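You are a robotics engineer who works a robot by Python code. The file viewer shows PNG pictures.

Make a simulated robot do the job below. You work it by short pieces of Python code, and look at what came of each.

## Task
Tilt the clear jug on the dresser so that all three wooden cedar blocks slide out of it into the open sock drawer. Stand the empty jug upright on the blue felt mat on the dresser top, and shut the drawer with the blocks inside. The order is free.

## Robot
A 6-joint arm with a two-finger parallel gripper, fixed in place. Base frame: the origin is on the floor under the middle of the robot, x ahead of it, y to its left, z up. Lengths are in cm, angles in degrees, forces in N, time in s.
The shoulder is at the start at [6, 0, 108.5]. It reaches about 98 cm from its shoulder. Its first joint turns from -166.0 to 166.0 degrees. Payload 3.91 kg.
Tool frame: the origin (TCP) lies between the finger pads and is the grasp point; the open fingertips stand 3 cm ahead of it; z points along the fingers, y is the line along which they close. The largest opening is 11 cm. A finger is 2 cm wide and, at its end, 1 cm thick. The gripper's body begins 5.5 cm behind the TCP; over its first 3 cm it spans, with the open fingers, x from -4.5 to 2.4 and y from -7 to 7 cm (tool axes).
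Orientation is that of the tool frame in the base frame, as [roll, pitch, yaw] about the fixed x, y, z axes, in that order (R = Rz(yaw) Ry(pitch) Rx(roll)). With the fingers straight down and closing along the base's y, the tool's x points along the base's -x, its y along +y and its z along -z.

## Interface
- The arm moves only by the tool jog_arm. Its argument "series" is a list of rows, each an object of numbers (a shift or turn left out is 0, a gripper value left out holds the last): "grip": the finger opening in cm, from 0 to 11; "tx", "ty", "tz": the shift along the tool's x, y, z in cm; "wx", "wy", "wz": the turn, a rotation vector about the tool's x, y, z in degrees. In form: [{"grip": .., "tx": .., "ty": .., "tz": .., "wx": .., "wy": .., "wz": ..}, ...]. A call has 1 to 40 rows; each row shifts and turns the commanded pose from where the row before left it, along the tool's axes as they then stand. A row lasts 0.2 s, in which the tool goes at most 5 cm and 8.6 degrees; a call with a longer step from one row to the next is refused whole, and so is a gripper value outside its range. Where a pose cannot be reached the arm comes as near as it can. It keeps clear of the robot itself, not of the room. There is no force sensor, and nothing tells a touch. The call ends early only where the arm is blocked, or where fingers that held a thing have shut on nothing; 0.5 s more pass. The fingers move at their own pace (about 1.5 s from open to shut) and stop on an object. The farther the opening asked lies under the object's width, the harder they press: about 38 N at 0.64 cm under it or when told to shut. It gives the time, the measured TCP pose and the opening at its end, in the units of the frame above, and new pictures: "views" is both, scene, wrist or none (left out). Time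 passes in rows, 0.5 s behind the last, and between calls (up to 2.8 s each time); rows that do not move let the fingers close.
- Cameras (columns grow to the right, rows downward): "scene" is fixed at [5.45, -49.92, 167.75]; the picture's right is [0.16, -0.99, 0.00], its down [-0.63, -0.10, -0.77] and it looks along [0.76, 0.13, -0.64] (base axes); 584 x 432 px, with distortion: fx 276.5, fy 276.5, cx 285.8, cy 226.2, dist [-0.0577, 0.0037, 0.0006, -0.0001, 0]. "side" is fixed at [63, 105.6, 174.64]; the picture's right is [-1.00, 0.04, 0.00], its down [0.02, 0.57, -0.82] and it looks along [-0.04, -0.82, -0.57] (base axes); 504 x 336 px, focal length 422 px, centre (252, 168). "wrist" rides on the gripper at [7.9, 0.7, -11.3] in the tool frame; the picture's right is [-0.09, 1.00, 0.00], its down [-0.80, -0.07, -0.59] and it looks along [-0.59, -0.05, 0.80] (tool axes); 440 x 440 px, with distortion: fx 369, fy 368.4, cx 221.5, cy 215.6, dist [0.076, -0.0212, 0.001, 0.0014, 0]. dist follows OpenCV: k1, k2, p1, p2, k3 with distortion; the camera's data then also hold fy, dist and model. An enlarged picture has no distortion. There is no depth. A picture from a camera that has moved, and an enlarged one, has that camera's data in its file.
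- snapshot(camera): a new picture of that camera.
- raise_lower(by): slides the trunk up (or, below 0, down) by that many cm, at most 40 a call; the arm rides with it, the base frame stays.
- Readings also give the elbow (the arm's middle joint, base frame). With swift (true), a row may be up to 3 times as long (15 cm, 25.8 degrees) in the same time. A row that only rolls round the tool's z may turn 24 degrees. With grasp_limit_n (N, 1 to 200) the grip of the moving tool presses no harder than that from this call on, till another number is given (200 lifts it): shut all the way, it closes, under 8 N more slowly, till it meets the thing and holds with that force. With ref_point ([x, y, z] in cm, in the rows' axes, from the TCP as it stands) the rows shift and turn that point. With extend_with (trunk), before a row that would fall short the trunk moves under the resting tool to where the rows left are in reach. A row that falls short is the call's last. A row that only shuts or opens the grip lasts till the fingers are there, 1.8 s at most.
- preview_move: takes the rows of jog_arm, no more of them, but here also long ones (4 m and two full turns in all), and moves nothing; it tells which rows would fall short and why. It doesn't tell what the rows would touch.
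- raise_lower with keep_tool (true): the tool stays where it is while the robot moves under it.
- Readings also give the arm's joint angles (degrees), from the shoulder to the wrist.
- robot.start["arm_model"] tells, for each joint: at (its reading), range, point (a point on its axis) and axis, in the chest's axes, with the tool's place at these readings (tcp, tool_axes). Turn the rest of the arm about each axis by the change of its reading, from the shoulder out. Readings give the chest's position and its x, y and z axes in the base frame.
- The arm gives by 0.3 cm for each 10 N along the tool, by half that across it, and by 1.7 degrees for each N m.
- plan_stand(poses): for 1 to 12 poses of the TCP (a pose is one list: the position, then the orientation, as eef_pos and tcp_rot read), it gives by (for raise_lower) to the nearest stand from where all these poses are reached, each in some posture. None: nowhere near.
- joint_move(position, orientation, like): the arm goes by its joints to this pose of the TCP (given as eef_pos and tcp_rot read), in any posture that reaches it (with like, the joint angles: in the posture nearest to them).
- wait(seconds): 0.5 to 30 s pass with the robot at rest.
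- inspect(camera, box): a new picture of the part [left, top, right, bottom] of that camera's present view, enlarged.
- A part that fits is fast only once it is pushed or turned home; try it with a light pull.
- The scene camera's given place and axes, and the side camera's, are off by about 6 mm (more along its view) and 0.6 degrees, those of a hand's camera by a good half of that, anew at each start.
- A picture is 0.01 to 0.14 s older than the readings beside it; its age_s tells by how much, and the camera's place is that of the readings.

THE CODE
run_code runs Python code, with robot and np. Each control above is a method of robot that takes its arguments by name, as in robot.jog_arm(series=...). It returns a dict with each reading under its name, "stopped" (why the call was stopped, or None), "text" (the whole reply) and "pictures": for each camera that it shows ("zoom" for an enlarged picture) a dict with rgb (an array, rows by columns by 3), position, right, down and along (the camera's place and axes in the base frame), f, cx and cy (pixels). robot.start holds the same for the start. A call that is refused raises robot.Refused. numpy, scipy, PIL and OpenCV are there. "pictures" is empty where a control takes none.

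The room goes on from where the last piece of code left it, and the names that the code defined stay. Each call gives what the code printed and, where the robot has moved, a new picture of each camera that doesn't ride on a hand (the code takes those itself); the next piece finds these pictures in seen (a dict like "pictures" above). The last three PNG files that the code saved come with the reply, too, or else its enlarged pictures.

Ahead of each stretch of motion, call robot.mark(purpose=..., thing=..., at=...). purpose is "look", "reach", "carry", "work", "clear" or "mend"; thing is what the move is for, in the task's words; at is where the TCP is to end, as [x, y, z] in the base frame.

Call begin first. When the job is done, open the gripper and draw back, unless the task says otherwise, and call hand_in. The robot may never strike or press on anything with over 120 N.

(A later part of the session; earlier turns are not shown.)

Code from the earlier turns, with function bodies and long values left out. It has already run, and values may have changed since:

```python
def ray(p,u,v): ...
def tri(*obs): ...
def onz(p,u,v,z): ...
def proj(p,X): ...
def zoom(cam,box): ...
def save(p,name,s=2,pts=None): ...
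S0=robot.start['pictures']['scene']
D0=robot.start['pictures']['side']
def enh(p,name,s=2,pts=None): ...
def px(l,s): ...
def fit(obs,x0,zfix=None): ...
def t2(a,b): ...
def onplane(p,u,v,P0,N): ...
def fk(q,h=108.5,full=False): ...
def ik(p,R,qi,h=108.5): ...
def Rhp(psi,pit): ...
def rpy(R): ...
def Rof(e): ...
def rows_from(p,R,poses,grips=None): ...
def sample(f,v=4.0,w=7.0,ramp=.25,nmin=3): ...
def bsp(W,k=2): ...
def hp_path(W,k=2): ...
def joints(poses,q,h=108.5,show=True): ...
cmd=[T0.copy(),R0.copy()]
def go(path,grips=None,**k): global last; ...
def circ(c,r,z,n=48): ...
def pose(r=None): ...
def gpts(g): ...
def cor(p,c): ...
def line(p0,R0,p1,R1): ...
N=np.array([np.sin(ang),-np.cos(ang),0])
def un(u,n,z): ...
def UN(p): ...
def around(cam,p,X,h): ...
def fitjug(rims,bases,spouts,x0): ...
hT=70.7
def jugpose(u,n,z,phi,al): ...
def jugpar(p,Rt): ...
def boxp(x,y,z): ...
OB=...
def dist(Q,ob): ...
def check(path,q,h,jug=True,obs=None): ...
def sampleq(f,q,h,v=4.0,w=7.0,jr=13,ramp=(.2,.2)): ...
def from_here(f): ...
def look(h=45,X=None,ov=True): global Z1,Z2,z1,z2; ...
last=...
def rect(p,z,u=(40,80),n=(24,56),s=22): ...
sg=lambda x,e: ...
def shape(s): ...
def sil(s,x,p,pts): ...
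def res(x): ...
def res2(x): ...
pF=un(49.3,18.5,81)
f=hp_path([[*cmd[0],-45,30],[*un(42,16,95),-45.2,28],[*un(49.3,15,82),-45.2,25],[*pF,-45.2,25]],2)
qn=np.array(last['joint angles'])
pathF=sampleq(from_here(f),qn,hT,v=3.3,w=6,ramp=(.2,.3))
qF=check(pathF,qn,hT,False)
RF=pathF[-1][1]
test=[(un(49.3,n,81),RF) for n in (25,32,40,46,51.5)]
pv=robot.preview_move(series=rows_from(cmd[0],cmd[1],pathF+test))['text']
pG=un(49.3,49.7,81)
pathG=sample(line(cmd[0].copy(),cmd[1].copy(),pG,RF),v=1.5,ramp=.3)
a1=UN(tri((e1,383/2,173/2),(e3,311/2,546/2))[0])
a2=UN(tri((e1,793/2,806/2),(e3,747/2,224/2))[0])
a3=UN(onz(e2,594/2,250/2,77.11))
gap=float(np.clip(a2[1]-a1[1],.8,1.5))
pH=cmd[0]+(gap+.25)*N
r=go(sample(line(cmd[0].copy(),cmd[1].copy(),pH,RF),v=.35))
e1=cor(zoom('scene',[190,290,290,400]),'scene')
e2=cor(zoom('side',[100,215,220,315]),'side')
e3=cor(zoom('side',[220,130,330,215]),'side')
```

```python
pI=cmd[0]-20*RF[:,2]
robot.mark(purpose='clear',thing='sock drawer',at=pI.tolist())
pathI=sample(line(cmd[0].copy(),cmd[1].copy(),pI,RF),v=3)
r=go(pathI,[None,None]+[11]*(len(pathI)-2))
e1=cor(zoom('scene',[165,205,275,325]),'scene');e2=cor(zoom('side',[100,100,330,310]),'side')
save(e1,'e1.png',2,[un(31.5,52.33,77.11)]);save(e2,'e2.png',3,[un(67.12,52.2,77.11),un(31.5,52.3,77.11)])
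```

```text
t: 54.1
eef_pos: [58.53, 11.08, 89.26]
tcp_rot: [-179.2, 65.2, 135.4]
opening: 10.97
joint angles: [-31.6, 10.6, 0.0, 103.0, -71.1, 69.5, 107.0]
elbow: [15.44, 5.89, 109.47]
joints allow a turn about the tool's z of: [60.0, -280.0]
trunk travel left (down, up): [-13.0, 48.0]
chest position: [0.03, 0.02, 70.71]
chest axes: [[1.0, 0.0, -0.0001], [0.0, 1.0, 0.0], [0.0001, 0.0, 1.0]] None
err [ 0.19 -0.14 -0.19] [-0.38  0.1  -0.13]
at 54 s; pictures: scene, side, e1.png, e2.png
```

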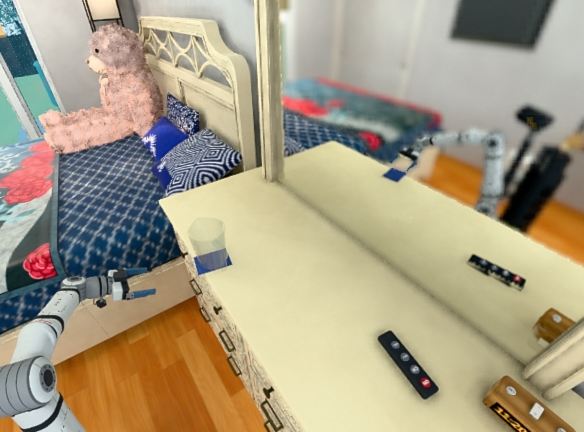

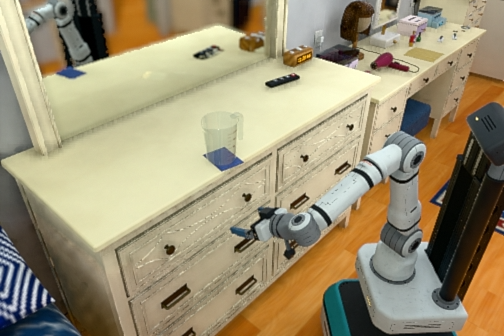

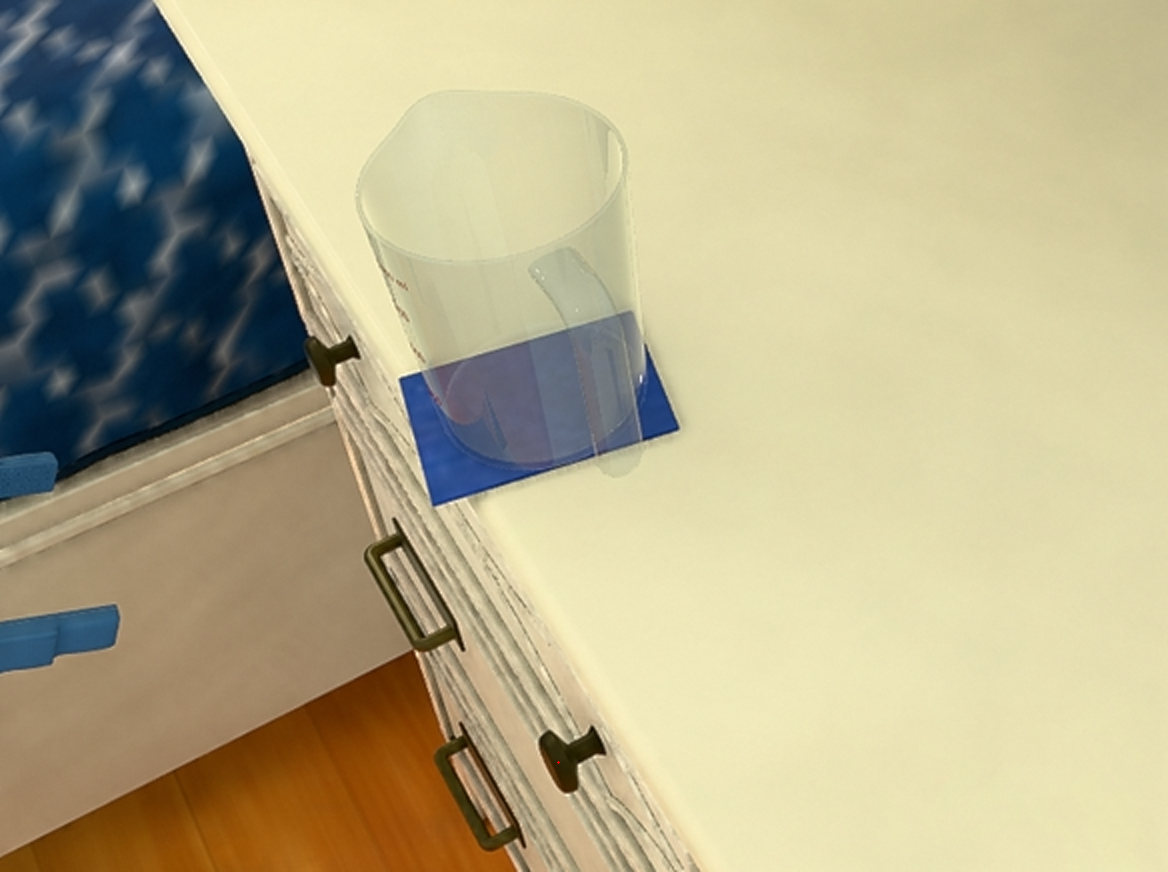

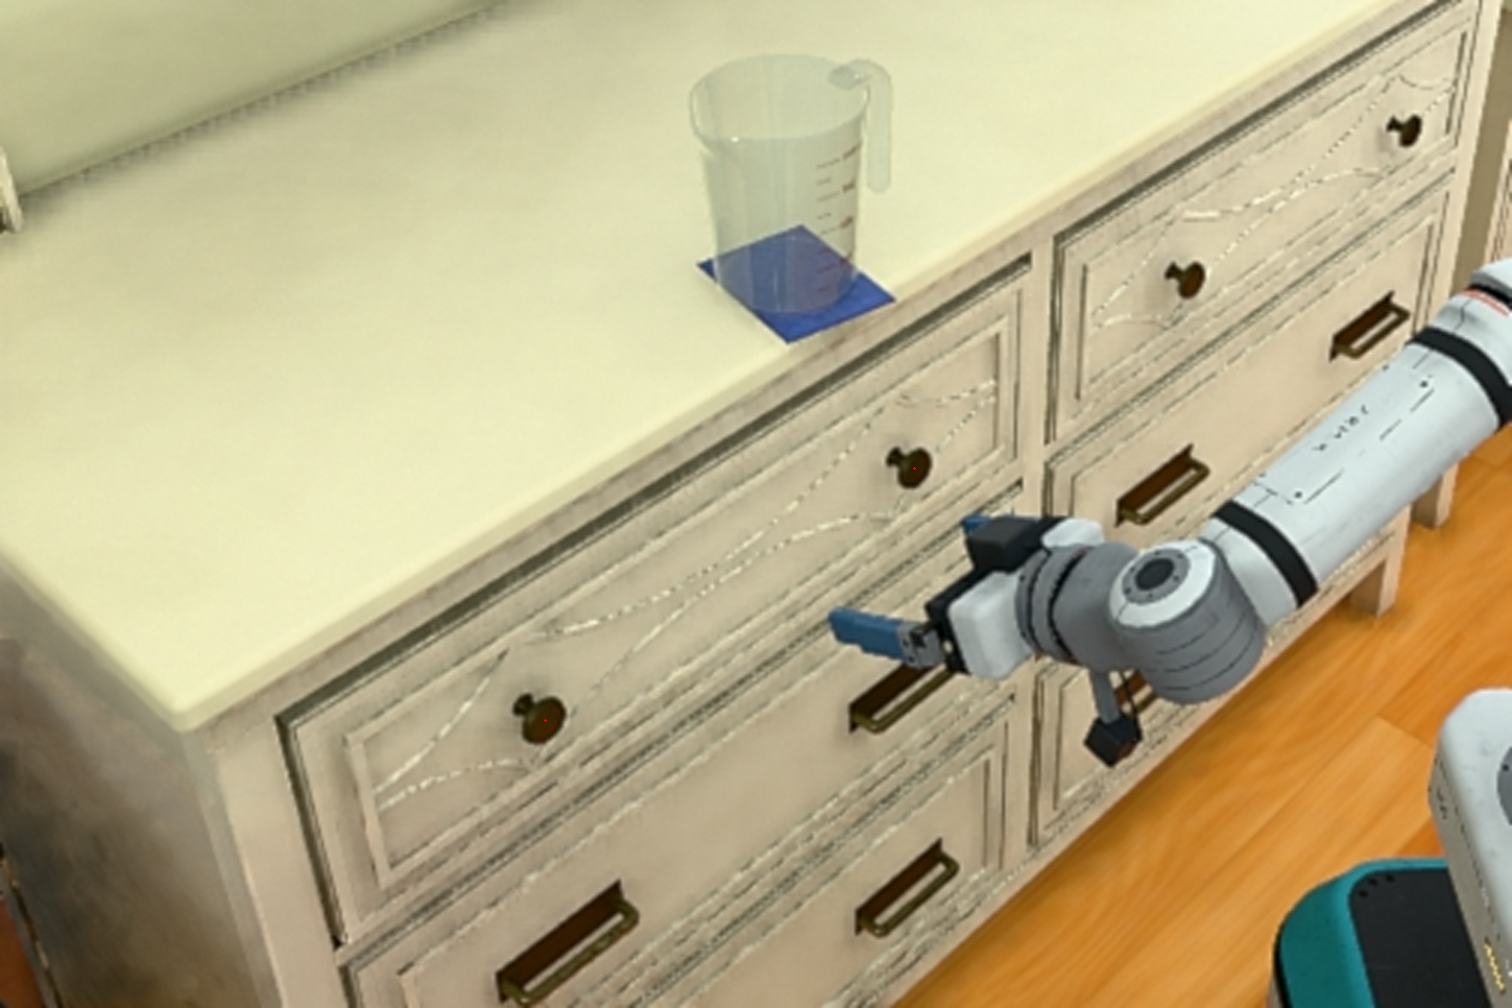

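Request:
hand_in()

```text
Handed in.
```

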